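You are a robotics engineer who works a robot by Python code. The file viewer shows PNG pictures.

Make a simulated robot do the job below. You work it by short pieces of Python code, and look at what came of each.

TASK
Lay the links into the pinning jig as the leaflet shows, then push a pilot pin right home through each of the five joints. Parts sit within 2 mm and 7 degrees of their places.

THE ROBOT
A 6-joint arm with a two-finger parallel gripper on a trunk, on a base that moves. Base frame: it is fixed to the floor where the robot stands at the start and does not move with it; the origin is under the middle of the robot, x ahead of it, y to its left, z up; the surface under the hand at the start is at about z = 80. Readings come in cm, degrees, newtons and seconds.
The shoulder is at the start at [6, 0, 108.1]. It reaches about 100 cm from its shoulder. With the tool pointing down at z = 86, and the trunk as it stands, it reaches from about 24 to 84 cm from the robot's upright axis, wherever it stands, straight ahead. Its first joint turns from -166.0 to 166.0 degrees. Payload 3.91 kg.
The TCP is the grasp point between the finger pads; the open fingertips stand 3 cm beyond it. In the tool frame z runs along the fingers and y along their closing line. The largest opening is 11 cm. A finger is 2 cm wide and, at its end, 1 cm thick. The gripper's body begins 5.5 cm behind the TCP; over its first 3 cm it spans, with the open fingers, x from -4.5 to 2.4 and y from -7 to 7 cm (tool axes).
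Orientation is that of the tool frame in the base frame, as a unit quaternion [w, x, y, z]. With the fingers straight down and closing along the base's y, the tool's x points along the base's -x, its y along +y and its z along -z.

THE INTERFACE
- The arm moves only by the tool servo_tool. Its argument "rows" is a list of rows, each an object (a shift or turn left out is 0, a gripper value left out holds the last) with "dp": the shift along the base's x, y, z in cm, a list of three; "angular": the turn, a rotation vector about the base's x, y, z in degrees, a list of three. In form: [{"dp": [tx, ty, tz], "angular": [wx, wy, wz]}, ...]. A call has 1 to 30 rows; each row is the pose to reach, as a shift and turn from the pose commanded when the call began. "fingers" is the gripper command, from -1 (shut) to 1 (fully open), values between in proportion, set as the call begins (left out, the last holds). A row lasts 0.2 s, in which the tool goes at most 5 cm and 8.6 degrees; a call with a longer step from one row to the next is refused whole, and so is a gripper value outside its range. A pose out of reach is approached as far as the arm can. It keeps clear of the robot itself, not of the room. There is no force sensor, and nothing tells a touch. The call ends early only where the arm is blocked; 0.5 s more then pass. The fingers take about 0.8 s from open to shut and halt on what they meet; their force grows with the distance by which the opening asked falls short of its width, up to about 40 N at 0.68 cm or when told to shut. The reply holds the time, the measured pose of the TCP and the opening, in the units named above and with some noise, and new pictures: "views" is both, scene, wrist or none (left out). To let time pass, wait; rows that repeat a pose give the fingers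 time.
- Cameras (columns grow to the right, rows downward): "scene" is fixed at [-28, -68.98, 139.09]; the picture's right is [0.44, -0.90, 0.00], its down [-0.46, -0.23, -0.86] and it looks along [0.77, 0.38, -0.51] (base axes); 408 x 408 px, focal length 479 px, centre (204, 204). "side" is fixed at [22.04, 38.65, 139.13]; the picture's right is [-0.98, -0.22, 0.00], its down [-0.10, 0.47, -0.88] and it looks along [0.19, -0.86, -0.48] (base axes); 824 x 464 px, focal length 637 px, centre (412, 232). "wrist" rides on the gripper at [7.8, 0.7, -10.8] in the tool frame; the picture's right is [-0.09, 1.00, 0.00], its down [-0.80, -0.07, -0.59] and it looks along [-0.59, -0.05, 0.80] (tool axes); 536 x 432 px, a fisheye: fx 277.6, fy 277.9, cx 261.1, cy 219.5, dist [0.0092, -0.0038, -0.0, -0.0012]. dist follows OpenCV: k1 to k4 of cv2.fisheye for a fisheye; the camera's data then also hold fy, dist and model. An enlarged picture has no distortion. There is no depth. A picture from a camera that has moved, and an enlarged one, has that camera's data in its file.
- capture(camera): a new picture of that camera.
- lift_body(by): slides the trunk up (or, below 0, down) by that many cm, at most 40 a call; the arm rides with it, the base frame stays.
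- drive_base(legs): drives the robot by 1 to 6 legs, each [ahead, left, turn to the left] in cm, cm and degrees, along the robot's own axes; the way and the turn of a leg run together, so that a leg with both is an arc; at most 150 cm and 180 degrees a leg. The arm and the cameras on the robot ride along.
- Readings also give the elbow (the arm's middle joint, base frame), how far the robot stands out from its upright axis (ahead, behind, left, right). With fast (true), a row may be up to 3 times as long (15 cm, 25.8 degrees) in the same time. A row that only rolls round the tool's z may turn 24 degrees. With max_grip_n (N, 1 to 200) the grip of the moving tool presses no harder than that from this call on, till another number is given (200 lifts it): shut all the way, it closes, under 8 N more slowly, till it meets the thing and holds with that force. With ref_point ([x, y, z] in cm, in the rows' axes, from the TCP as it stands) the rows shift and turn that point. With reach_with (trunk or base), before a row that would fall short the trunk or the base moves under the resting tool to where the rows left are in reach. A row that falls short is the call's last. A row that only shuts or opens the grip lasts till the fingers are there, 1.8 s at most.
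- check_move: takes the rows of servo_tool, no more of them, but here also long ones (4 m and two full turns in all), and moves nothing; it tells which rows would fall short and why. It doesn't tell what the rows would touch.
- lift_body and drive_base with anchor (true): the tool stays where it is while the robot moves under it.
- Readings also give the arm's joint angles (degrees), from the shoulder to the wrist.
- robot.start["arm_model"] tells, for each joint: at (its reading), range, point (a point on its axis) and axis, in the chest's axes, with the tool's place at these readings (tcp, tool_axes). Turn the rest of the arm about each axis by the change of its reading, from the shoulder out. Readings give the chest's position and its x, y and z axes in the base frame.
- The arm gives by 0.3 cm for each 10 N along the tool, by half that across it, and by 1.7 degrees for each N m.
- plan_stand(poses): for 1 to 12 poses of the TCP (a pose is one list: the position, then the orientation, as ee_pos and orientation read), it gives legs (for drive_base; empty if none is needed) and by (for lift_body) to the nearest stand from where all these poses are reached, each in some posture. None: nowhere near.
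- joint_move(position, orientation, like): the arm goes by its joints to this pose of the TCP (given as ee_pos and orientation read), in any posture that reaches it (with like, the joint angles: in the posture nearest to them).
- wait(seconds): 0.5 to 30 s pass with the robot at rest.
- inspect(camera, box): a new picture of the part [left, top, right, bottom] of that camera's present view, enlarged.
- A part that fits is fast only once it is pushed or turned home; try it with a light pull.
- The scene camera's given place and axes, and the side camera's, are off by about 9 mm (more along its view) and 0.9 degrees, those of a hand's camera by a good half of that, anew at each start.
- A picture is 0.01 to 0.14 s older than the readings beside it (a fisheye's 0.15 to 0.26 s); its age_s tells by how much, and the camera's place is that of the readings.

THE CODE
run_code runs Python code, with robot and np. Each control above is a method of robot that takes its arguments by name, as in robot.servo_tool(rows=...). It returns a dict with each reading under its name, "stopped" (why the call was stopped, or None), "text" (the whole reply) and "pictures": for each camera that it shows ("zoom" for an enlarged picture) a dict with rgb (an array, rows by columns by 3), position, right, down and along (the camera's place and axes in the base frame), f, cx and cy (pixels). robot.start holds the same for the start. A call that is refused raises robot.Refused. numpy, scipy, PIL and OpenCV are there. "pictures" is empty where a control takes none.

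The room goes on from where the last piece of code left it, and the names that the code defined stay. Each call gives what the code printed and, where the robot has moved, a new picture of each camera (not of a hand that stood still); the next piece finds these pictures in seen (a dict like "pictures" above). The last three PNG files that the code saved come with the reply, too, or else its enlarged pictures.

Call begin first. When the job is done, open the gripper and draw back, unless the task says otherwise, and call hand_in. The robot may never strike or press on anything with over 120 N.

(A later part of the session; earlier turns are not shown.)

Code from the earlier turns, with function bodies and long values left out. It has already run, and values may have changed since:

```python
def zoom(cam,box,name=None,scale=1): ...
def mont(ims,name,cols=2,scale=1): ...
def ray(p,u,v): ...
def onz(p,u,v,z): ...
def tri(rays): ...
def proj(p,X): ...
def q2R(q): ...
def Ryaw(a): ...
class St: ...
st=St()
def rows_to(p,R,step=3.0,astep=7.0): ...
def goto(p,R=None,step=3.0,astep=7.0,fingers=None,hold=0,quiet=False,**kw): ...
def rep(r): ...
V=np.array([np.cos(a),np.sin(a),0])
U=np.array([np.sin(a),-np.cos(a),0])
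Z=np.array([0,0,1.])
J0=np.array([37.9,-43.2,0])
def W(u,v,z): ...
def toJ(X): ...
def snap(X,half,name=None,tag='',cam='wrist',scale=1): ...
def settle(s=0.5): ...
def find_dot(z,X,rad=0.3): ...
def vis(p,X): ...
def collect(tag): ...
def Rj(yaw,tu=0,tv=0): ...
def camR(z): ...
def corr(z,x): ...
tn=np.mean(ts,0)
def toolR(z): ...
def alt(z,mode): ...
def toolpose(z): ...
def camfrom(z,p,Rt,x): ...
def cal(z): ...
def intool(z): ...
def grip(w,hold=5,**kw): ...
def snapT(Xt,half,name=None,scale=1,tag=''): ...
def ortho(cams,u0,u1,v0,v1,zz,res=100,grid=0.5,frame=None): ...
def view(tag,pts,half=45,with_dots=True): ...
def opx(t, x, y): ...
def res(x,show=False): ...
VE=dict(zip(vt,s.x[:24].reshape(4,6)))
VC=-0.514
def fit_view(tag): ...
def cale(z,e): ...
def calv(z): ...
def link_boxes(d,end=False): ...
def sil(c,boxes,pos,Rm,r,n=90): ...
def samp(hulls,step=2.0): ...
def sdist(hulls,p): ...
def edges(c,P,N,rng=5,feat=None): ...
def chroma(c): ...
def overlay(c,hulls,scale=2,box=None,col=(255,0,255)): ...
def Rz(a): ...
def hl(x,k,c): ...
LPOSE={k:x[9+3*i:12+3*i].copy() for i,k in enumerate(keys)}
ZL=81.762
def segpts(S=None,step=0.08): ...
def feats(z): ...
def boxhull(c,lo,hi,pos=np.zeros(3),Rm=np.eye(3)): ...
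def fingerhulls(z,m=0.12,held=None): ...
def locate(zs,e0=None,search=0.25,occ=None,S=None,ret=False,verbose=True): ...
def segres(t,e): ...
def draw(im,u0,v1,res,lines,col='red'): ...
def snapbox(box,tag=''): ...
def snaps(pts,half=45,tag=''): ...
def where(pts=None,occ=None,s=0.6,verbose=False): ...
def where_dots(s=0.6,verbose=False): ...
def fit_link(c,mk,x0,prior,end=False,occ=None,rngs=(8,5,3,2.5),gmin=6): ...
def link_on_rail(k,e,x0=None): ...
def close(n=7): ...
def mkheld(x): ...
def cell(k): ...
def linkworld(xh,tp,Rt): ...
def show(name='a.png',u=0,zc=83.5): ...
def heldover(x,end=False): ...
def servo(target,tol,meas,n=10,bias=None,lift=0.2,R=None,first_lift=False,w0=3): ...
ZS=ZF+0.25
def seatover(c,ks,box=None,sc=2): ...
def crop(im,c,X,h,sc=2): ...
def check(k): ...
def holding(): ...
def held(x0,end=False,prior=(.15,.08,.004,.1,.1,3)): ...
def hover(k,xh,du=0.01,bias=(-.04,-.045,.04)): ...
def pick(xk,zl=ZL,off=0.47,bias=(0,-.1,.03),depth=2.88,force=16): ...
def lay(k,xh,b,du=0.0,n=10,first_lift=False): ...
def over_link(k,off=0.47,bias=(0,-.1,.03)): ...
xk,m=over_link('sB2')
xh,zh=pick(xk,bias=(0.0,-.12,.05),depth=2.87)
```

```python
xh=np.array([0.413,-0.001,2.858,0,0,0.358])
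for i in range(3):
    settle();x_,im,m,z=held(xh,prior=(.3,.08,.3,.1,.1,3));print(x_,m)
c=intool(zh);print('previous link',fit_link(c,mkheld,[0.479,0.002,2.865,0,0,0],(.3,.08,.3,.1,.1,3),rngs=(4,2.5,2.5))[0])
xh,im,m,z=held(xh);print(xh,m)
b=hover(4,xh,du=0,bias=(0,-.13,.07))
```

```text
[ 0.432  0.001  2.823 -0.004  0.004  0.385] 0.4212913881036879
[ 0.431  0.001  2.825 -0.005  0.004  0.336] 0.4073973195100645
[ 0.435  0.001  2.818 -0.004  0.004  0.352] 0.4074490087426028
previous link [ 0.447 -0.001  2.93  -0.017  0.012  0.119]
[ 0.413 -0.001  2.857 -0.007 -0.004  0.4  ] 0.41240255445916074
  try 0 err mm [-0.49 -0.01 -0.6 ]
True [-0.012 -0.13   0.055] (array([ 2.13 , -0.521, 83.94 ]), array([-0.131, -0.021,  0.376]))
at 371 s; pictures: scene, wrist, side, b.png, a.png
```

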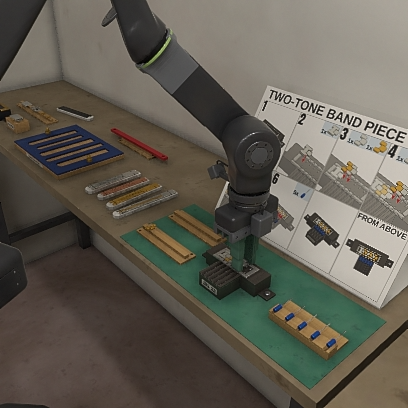

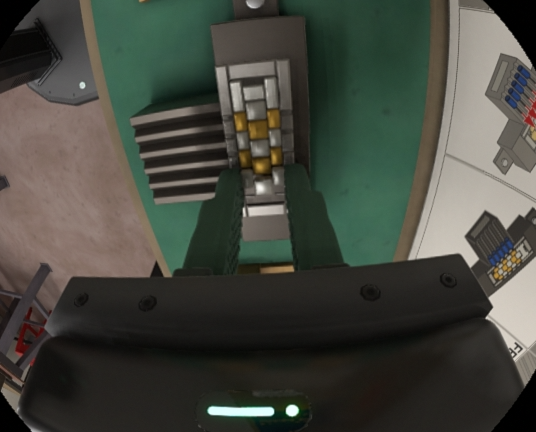

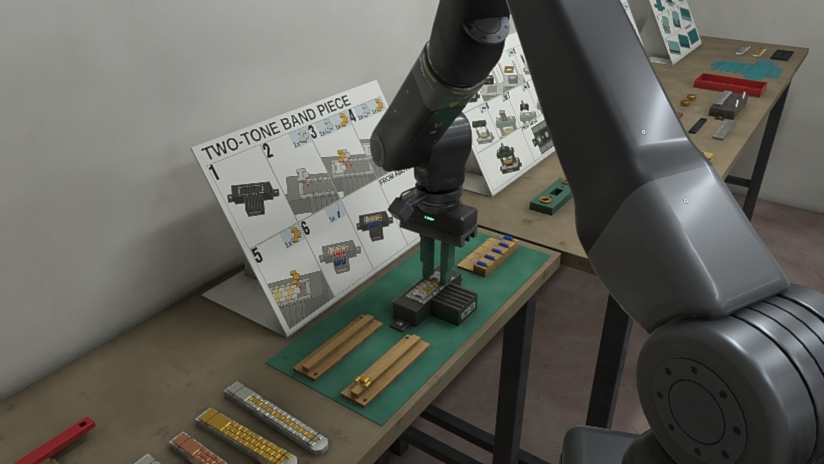

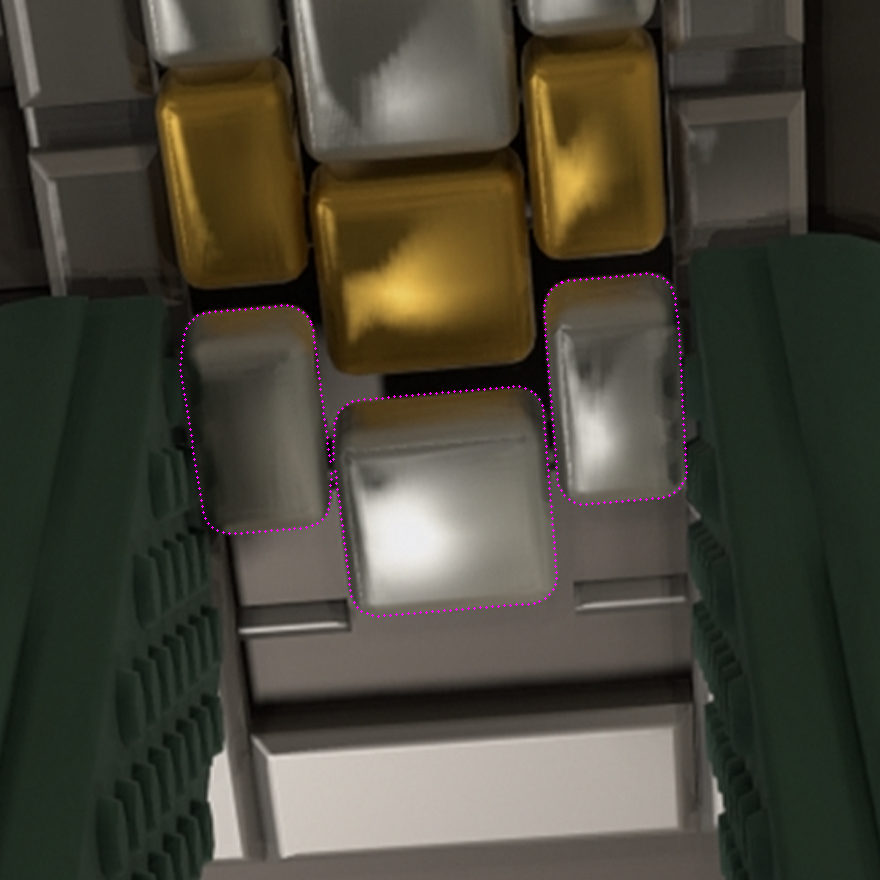

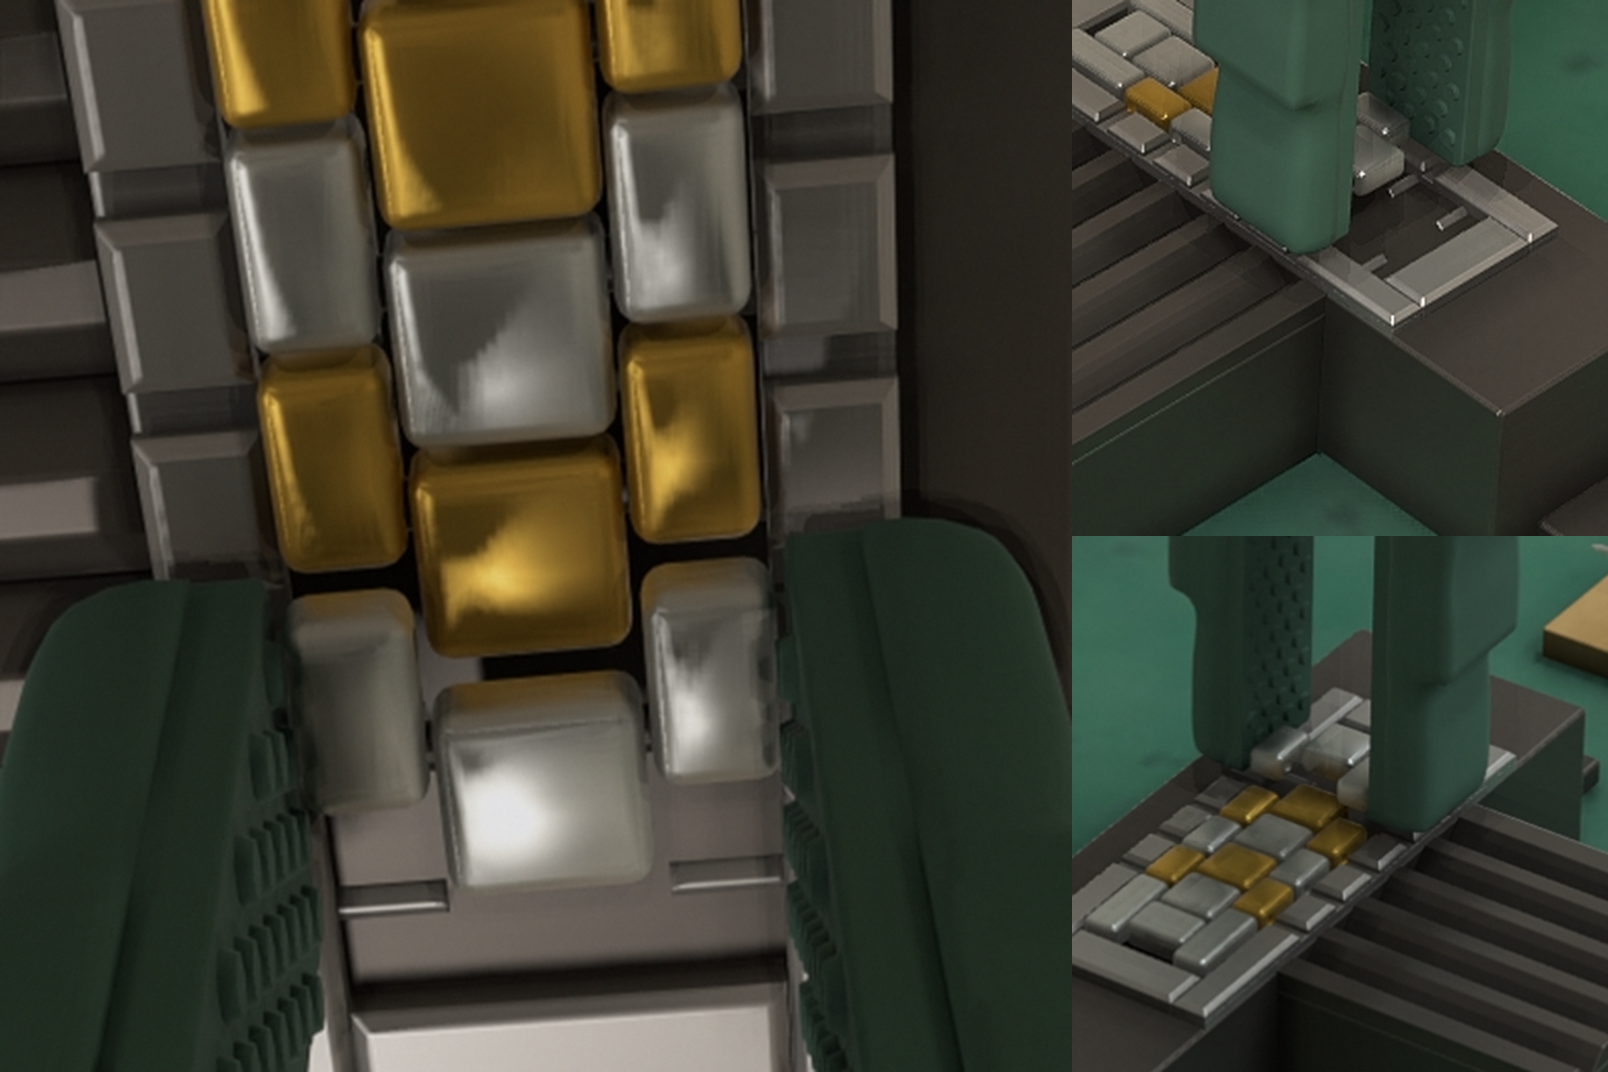

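```python
xh=np.array([0.432,0.001,2.823,0,0,0.37])
goto(st.p,Rj(-90-0.35),quiet=True)
ok,b=lay(4,xh,[-0.015,-.125,.06],du=0.005)
```

```text
try 0 err mm [ 0.02 -0.39  0.25]
True [-0.015 -0.135  0.066] (array([ 2.185, -0.553, 83.712]), array([-0.101,  0.117,  0.368]))
2.98
  locate n 992 med 0.48 e(uvz) [ 0.012  0.029 -0.017] yaw -0.01
  locate n 901 med 0.25 e(uvz) [ 0.067 -0.067 -0.04 ] yaw 0.02
at 378 s; pictures: scene, wrist, side, b.png, a.png
```

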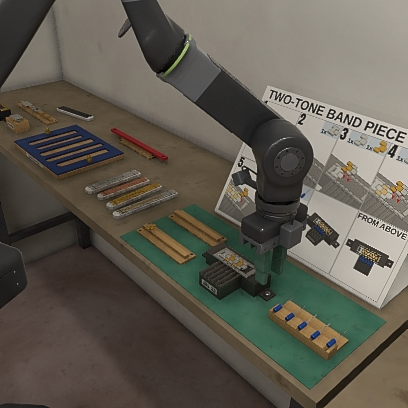

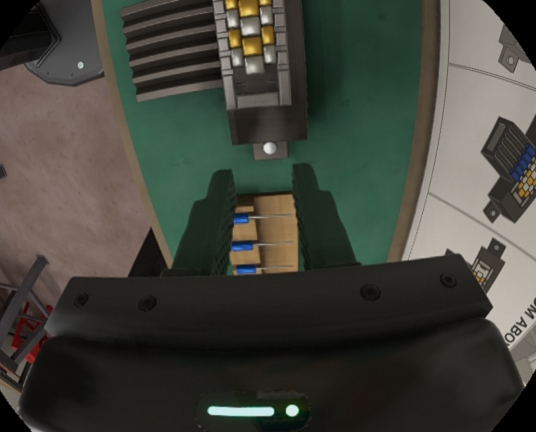

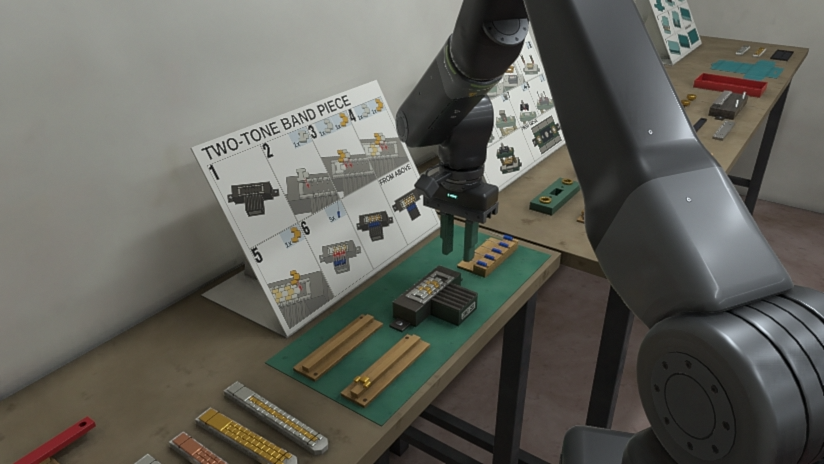

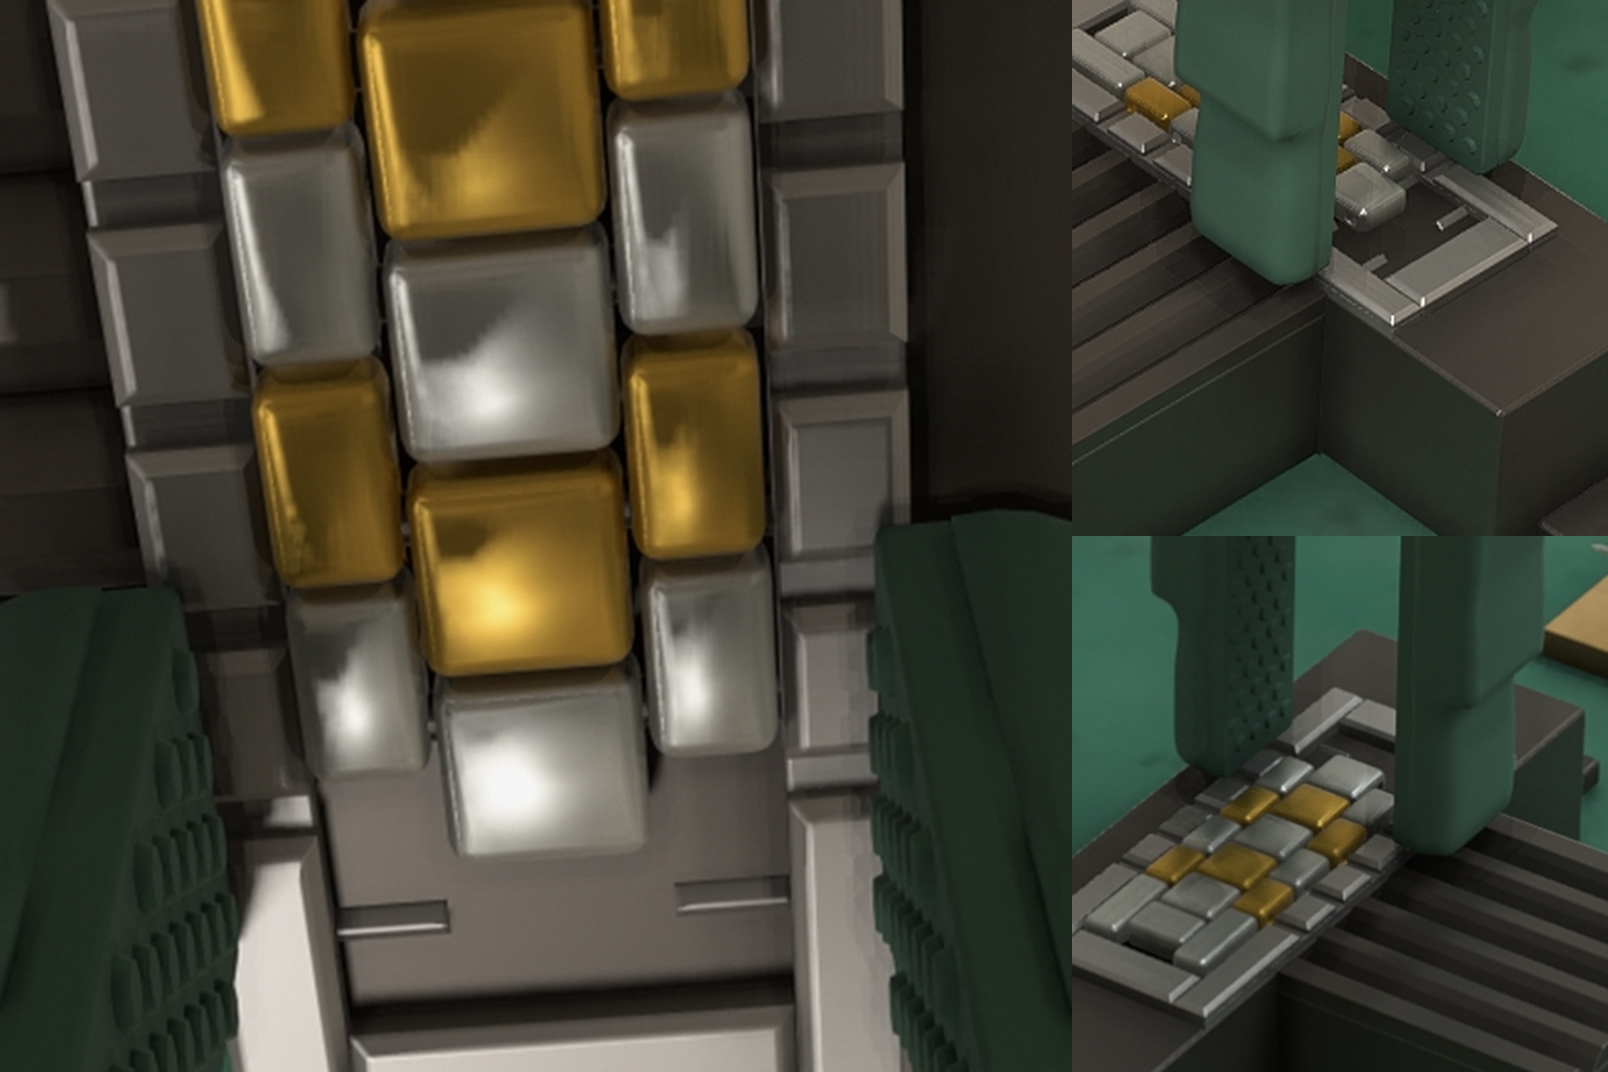

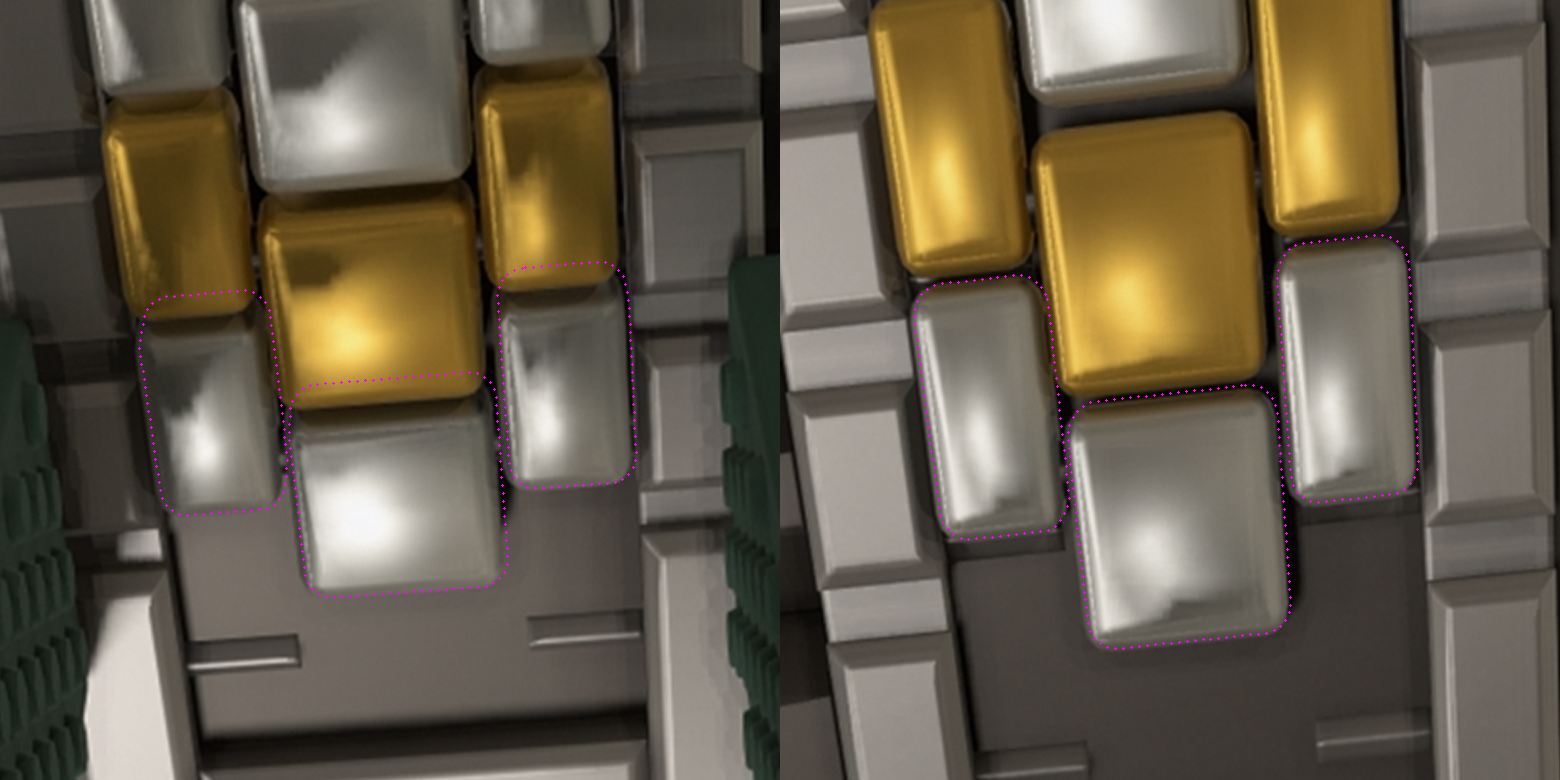

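```python
def held(x0,end=False,prior=(.3,.08,.3,.1,.1,3)):
    z=snapbox([218,142,308,214]);c=intool(z)
    x,H,m=fit_link(c,mkheld,x0,(.15,.08,.004,.1,.1,3),end,occ=None,rngs=(12,8,5))
    x,H,m=fit_link(c,mkheld,x,prior,end,occ=None,rngs=(4,2.5,2.5))
    return x,overlay(c,H,2,220),m,z
def pick(xk,zl=ZL,off=0.47,bias=(0,-.1,.03),depth=2.87,force=16):
    a=np.radians(xk[2])
    R=Rj(-90+xk[2]);t=[xk[0]+off*np.cos(a),xk[1]+off*np.sin(a),zl+depth]
    goto(W(t[0],t[1],t[2]+0.7),R,step=0.5,quiet=True)
    ok,m,b=servo(t,[.06,.06,.03],lambda:where_dots(verbose=True),bias=bias,n=12,w0=2)
    if not ok: raise RuntimeError('no landing')
    tp=m[0]
    print('width',close(force))
    x0=[(tp[0]-xk[0])*np.cos(a)+(tp[1]-xk[1])*np.sin(a),0,tp[2]-zl,0,0,0]
    xh,im1,m,z1=held(x0);print(np.round(x0,3),xh,m)
    goto(st.p+[0,0,0.3],step=0.1,quiet=True);settle(3);holding()
    goto(st.p+[0,0,0.7],step=0.35,quiet=True);settle(2);holding()
    xh2,im2,m,z2=held(xh);print(xh2,m,st.last['width'])
    mont([im1,im2],'c.png',2,0.7)
    if np.abs(xh2-xh)[:3].max()>0.06 or xh2[2]>2.96: raise RuntimeError('check grip')
    return xh2,z2
xk,m=over_link('gB')
assert m<0.6 and abs(xk[0]-LPOSE['gB'][0])<0.1
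xh,zh=pick(xk,bias=(0.0,-.12,.05))
b=hover(5,xh,du=0,bias=(-.015,-.13,.065))
```

```text
dots 2 res 0.76 [0.048 0.002 0.012]
gB [-20.966  -4.282   0.147] 0.4556477606841015 was [-20.969  -4.275  -0.154]
  dots 2 res 0.77 [ 0.03  -0.016  0.046]
  try 0 err mm [-0.31  0.09 -0.64]
  dots 2 res 0.39 [ 0.003  0.019 -0.012]
  try 1 err mm [-0.34  0.11  0.04]
width 2.19
[0.436 0.    2.874 0.    0.    0.   ] [ 0.383  0.001  2.914  0.076  0.018 -0.586] 0.4529285815183376
[ 0.363 -0.003  2.942  0.128  0.053 -0.357] 0.46163905368946484 2.19
  try 0 err mm [ 0.27  0.1  -0.16]
True [-0.008 -0.127  0.061] (array([ 3.212, -0.521, 83.983]), array([-0.154, -0.079,  0.166]))
at 407 s; pictures: scene, wrist, side, c.png, b.png, a.png
```

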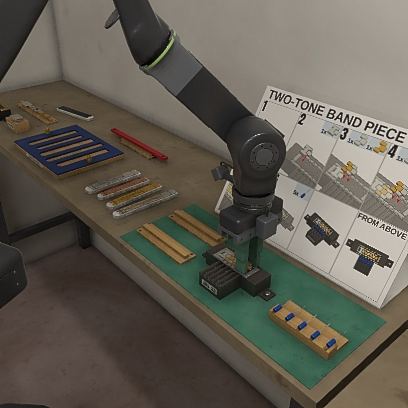

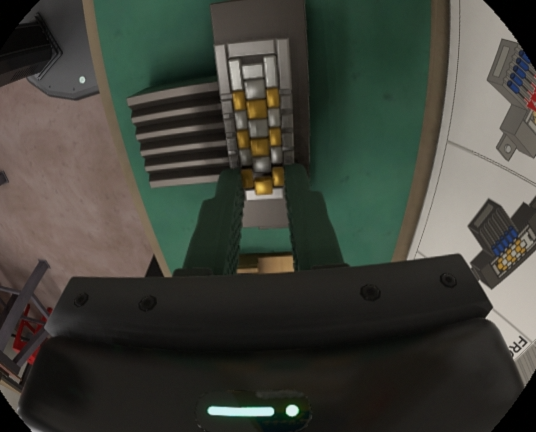

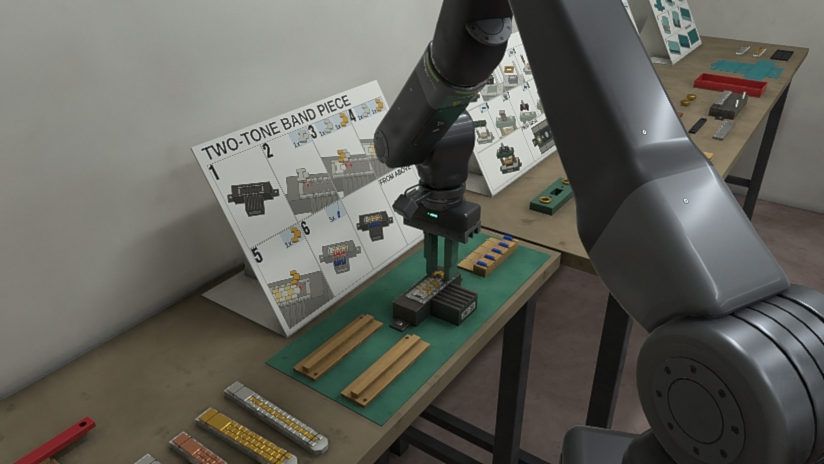

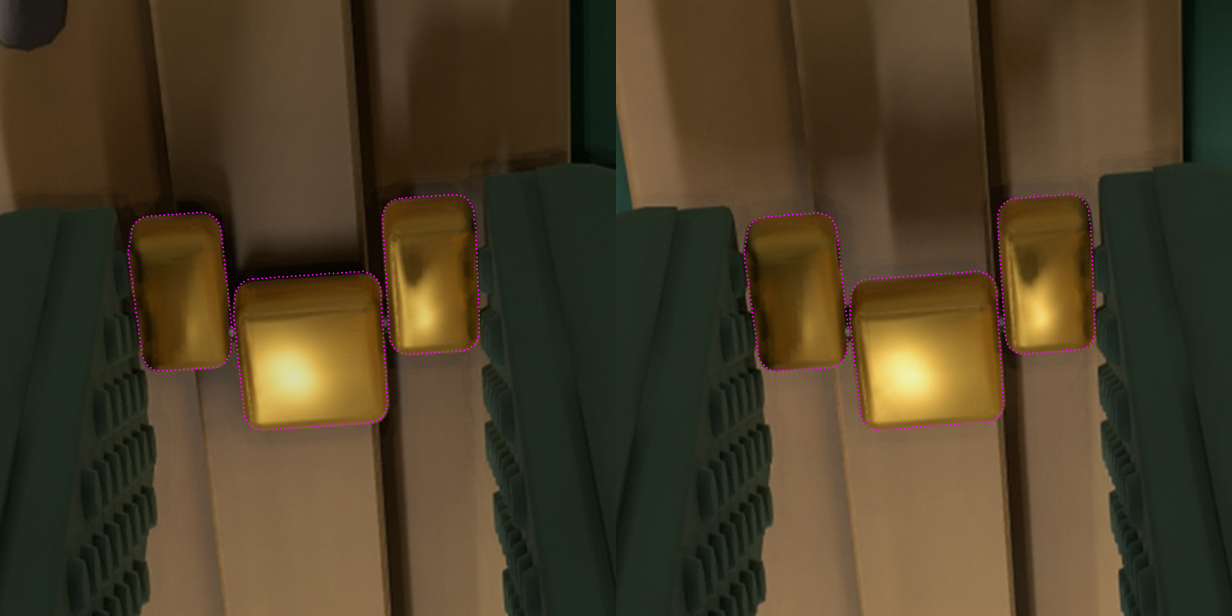

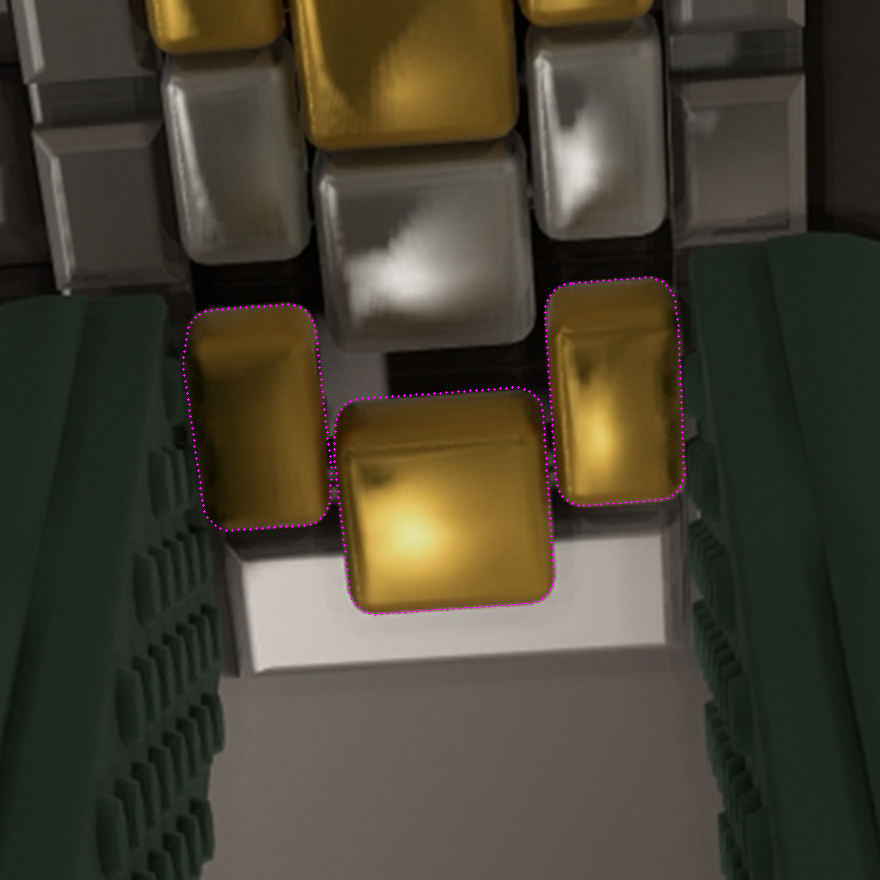

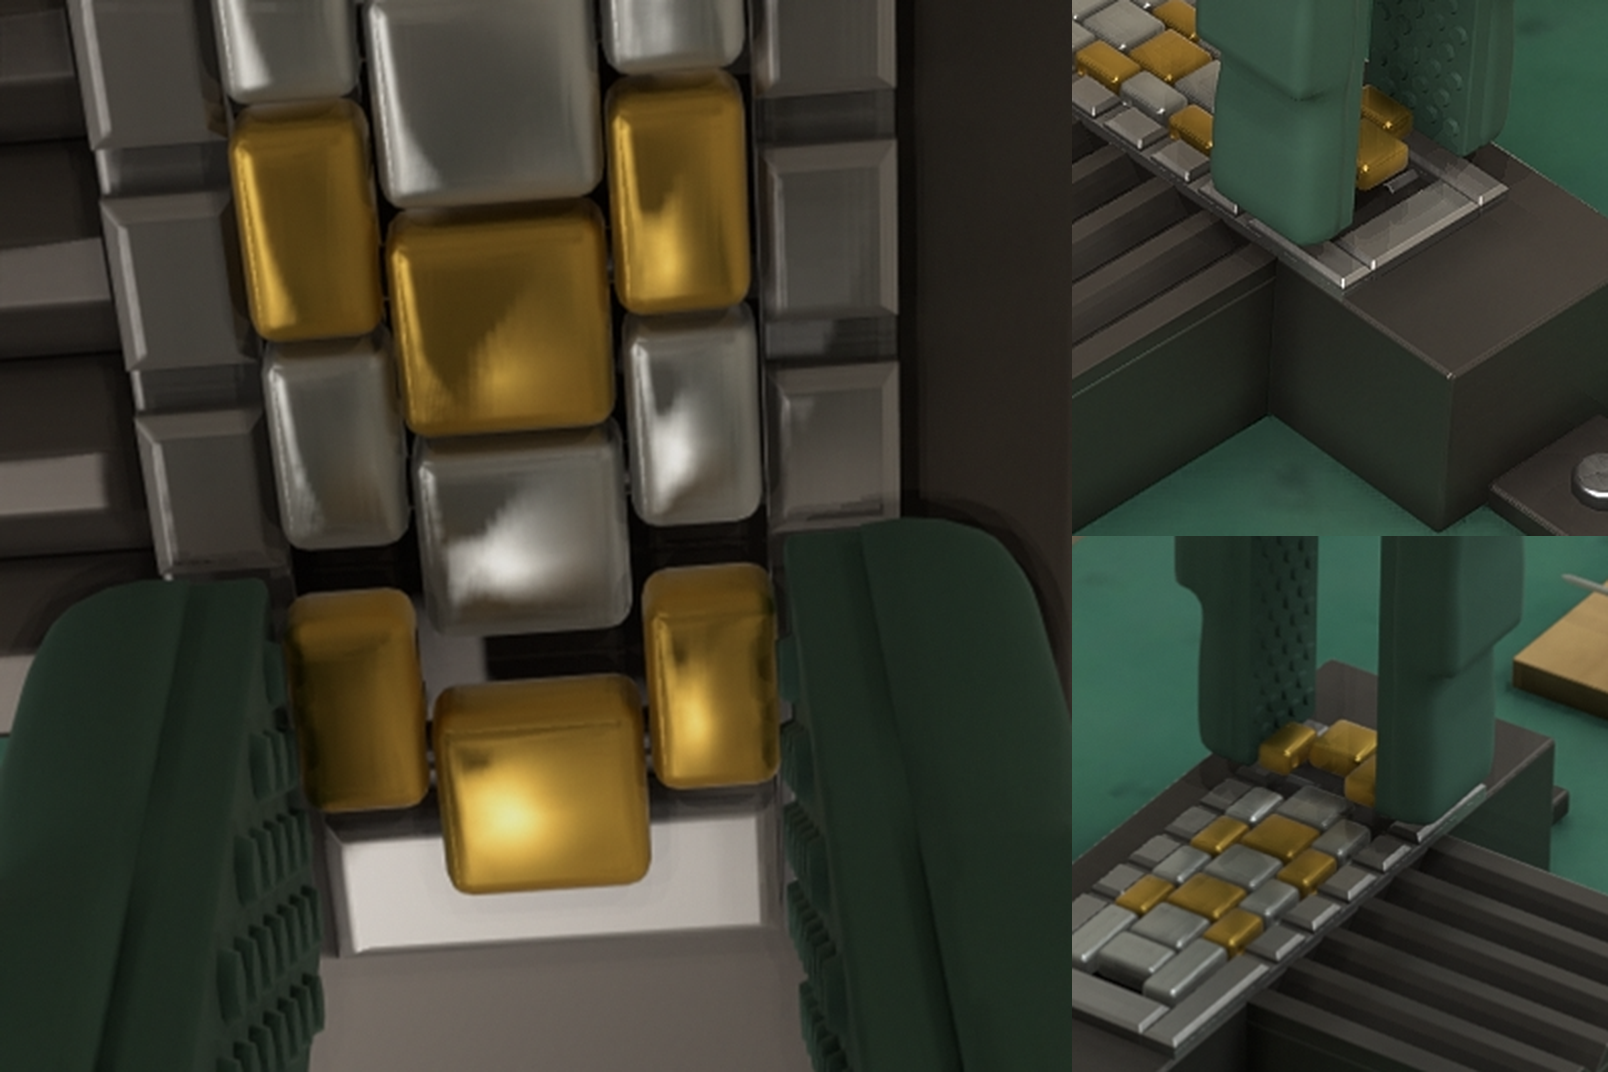

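```python
xh=np.array([0.386,0.0,2.90,0,0,-0.4])
ok,b=lay(5,xh,[-0.005,-.127,.062],du=0.0)
```

```text
try 0 err mm [0.04 0.22 0.47]
True [-0.004 -0.121  0.074] (array([ 3.182, -0.492, 83.657]), array([-0.25 , -0.186,  0.083]))
2.97
  locate n 929 med 0.47 e(uvz) [-0.005 -0.078  0.041] yaw -0.0
  locate n 969 med 0.26 e(uvz) [0.048 0.1   0.016] yaw 0.02
at 414 s; pictures: scene, wrist, side, b.png, a.png
```

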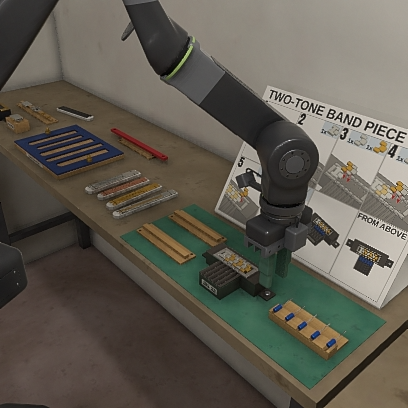

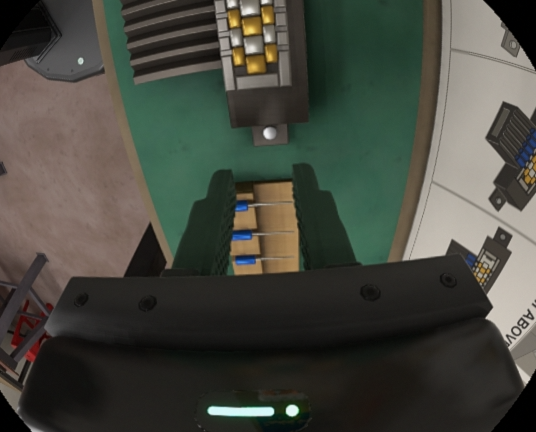

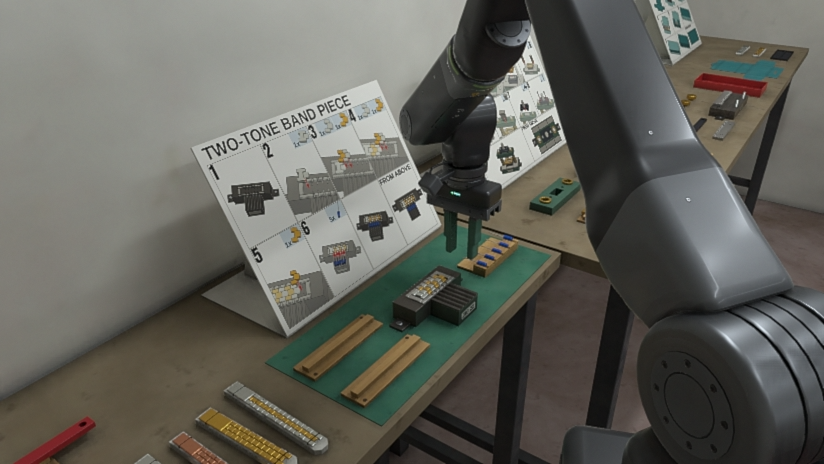

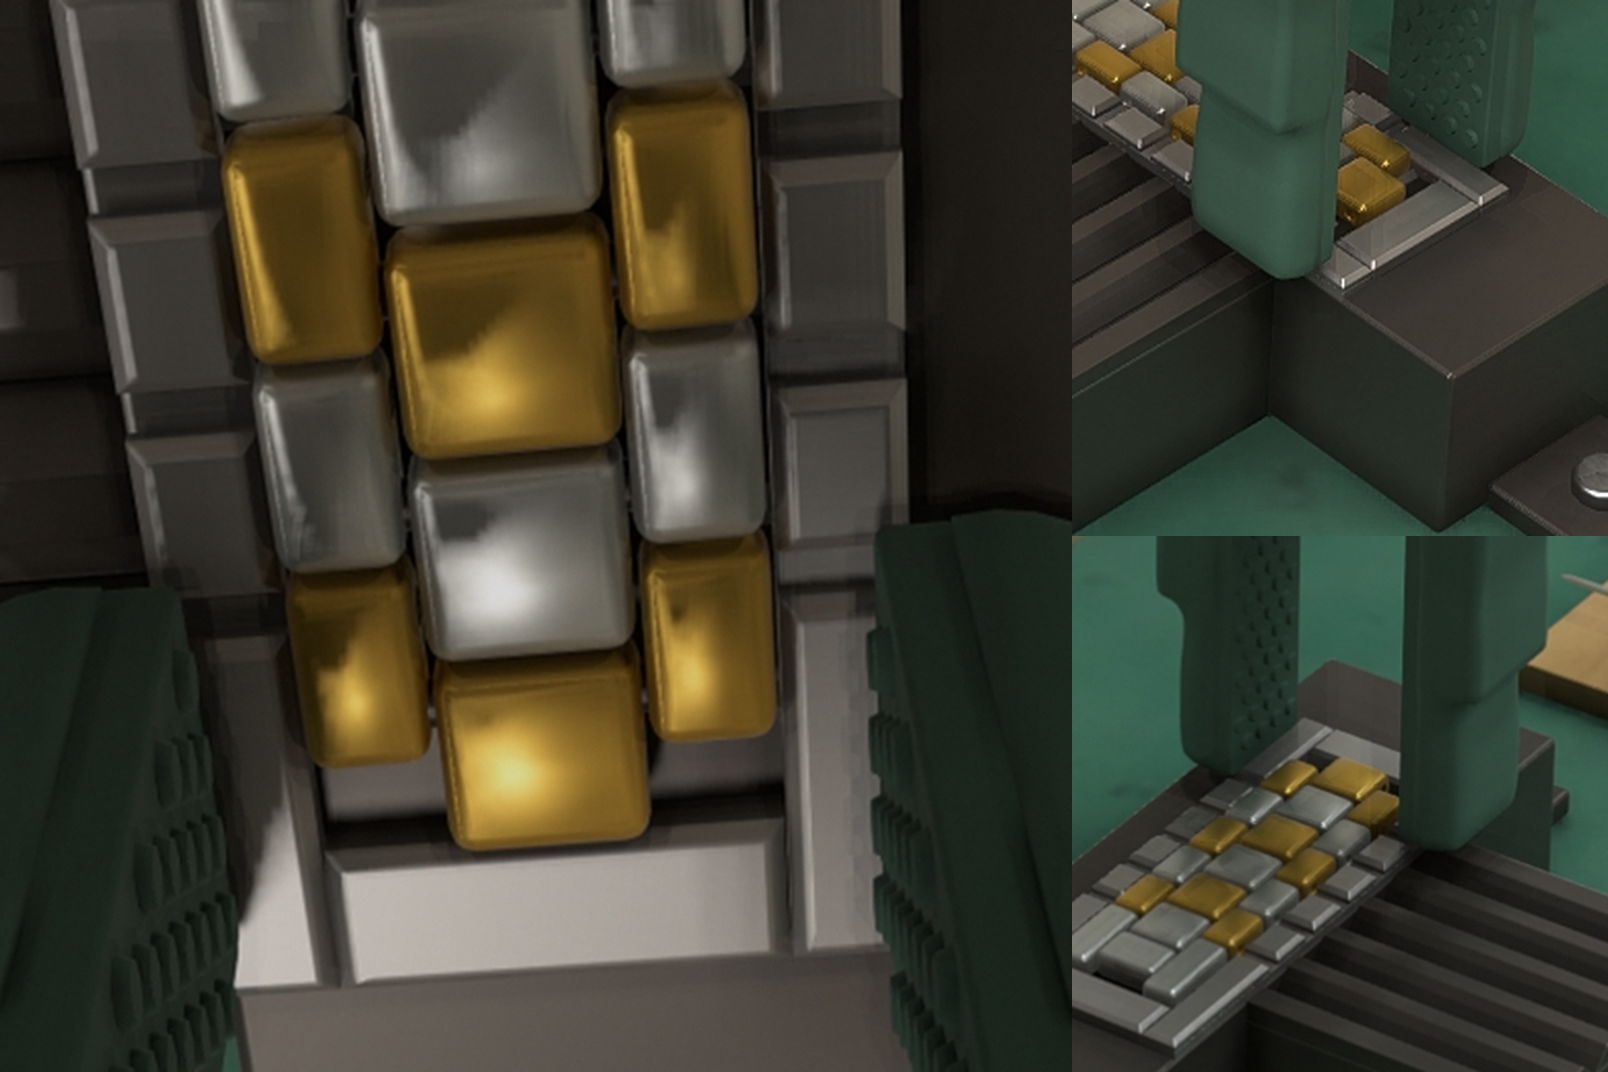

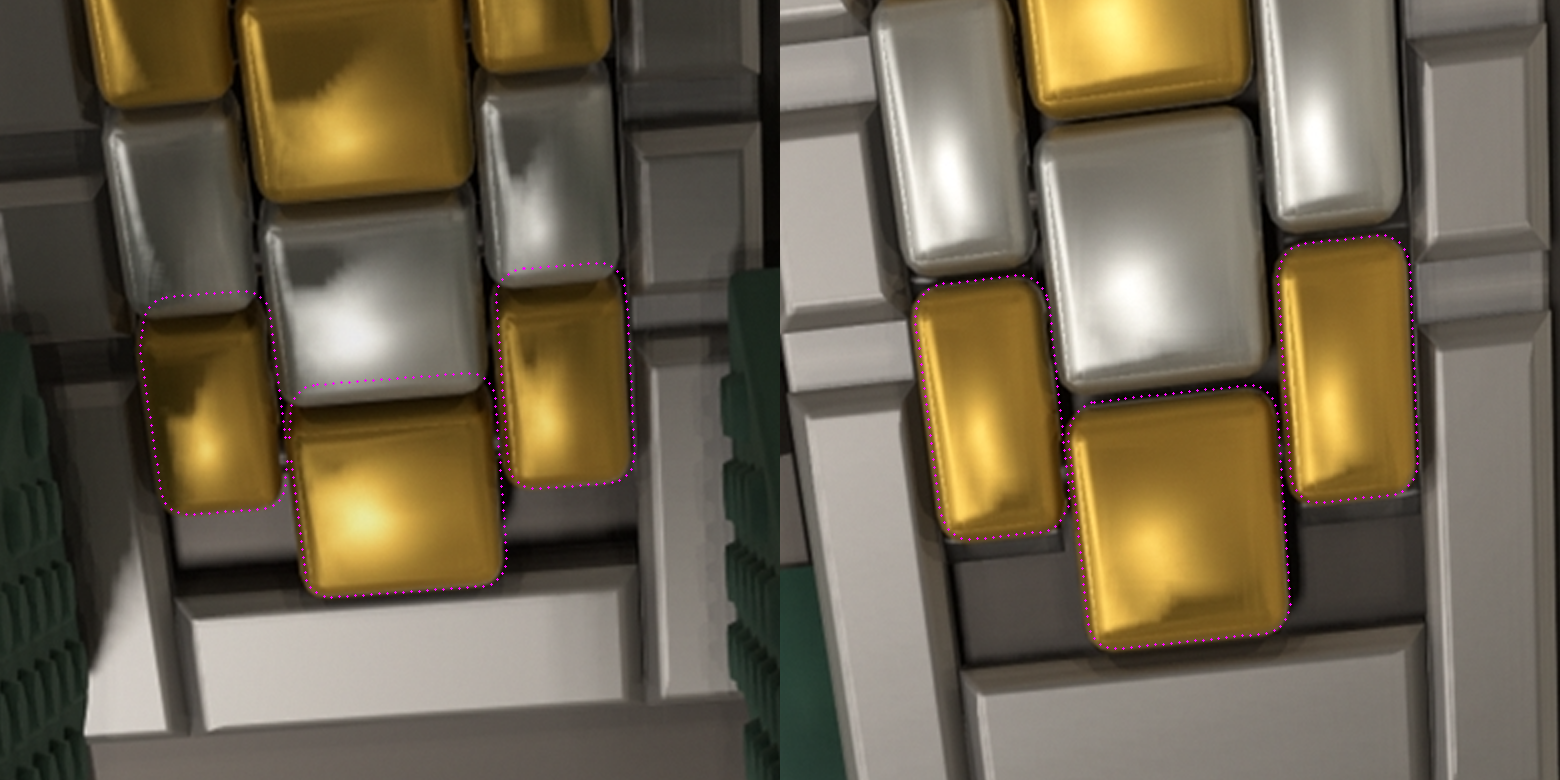

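```python
goto(np.r_[st.p[:2],90],quiet=True);grip(11)
goto(W(0.5,-2,90.5),Rj(0),quiet=True)
goto(W(0.5,-3.5,88.5),Rj(0,25),quiet=True);print(toJ(st.p+st.R.apply(tn)))
tp,Rt,zs,e=where(verbose=True)
cs=[cale(z,e) for z in snaps([W(-1,-1.5,83.4),W(2,-1.5,83.4)])]
fr=lambda a,b,zz: J0+a*U+(VC-1.1)*V+b*Z
im=ortho(cs,-3.2,4.4,82.7,84.9,0,200,0.5,frame=fr)
draw(im,-3.2,84.9,200,[(-1.079+k-.15,ZS,-1.079+k+.15,ZS) for k in range(5)]+[(-1.079+k,ZS-.15,-1.079+k,ZS+.15) for k in range(5)],'cyan').save('a.png')
goto(W(0.5,-1,91),Rj(0),quiet=True)
goto(W(16,0,90),Rj(0),quiet=True);settle()
PZ=snaps([W(11.5,-2,82.4),W(14.5,-2,82.4),W(17.5,-2,82.4),W(20.5,-2,82.4),W(23.5,-2,82.4)])
ortho([cal(z) for z in PZ],9,26,-5.5,2.5,82.4,90,0.5).save('b.png')
```

```text
[ -0.168 -15.157  95.116]
  locate n 1240 med 0.69 e(uvz) [ 0.032 -0.042  0.036] yaw 0.09
at 426 s; pictures: scene, wrist, side, a.png, b.png
```

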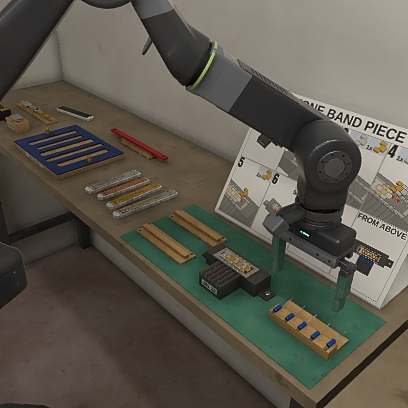

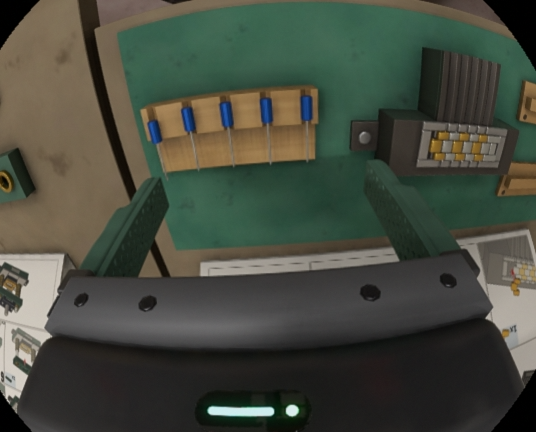

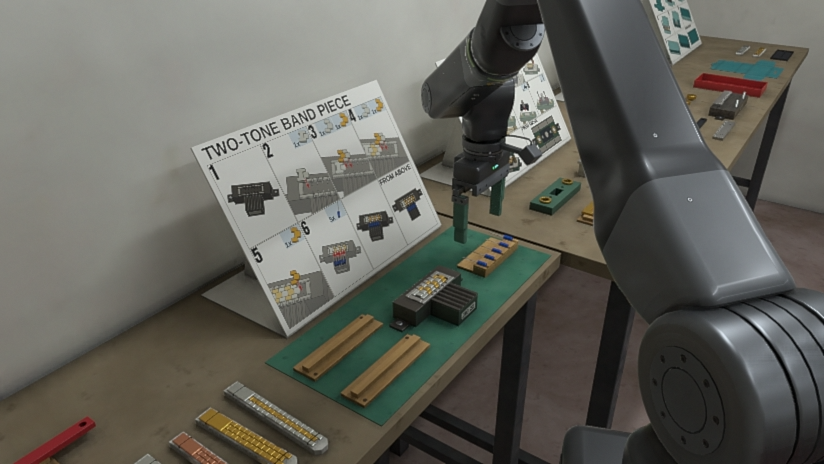

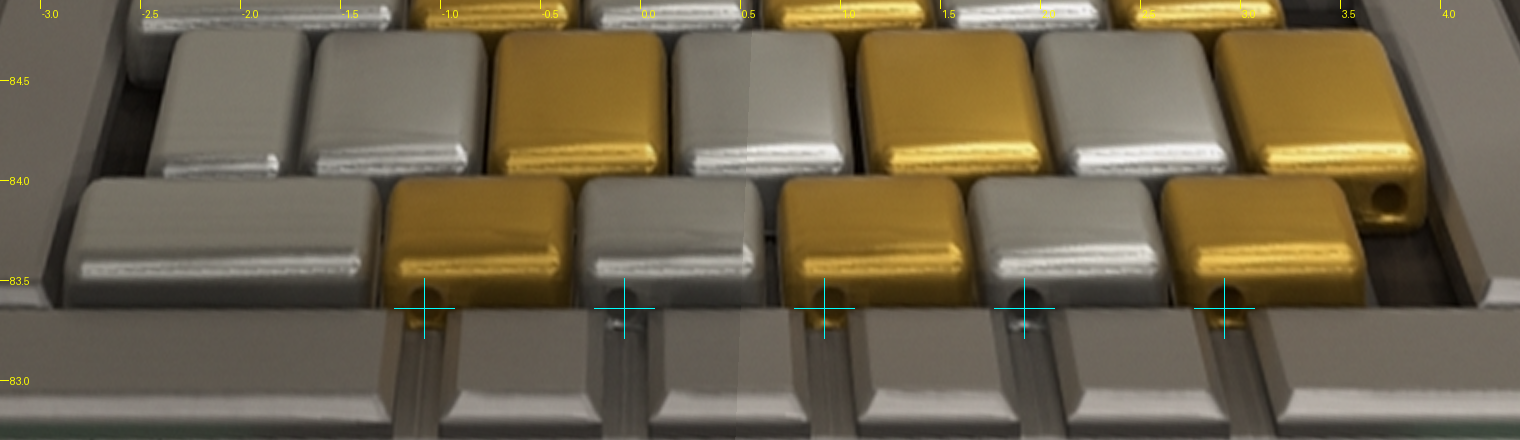

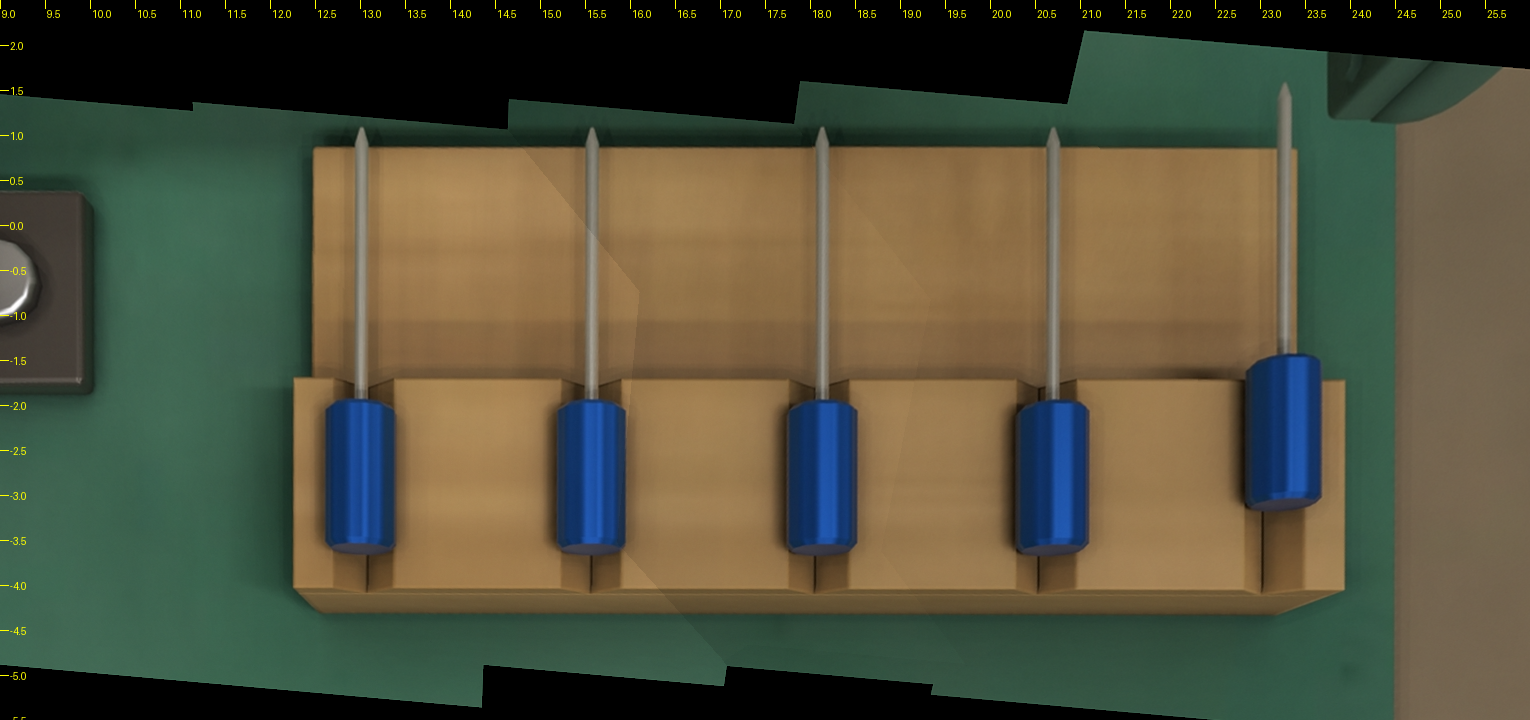

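```python
pp=[W(13,-1.5,82.2),W(15.6,-1.5,82.2),W(18.2,-1.5,82.2),W(20.8,-1.5,82.2),W(23.4,-1.5,82.2)]
PV={}
def pview(tag):
    settle(0.7);zs=snaps(pp,50,tag=tag);zj=snaps([W(5,0,83.3),W(1,-5,83),W(1,0,83.3),W(-3.5,0,83.3)])
    e=locate(zj);VE[tag]=e;PV[tag]=zs
pview('p1')
goto(W(11,-6.5,89),quiet=True);pview('p2')
goto(W(10,3,89),quiet=True);pview('p3')
mont([ortho([calv(z) for z in PV[t]],11.5,25,-4.8,2,82.15,75,0.5) for t in PV],'a.png',1)
for t in PV: print(t,toJ(calv(PV[t][0])['position']))
```

```text
locate n 2094 med 0.93 e(uvz) [-0.005 -0.062 -0.028] yaw 0.02
  locate n 359 med 0.55 e(uvz) [0.009 0.104 0.019] yaw 0.14
  locate n 1464 med 0.86 e(uvz) [-0.063  0.036  0.004] yaw 0.02
p1 [15.456 -7.266 99.934]
p2 [ 10.428 -13.54   98.993]
p3 [ 9.413 -4.116 98.9  ]
at 430 s; pictures: scene, wrist, side, a.png
```

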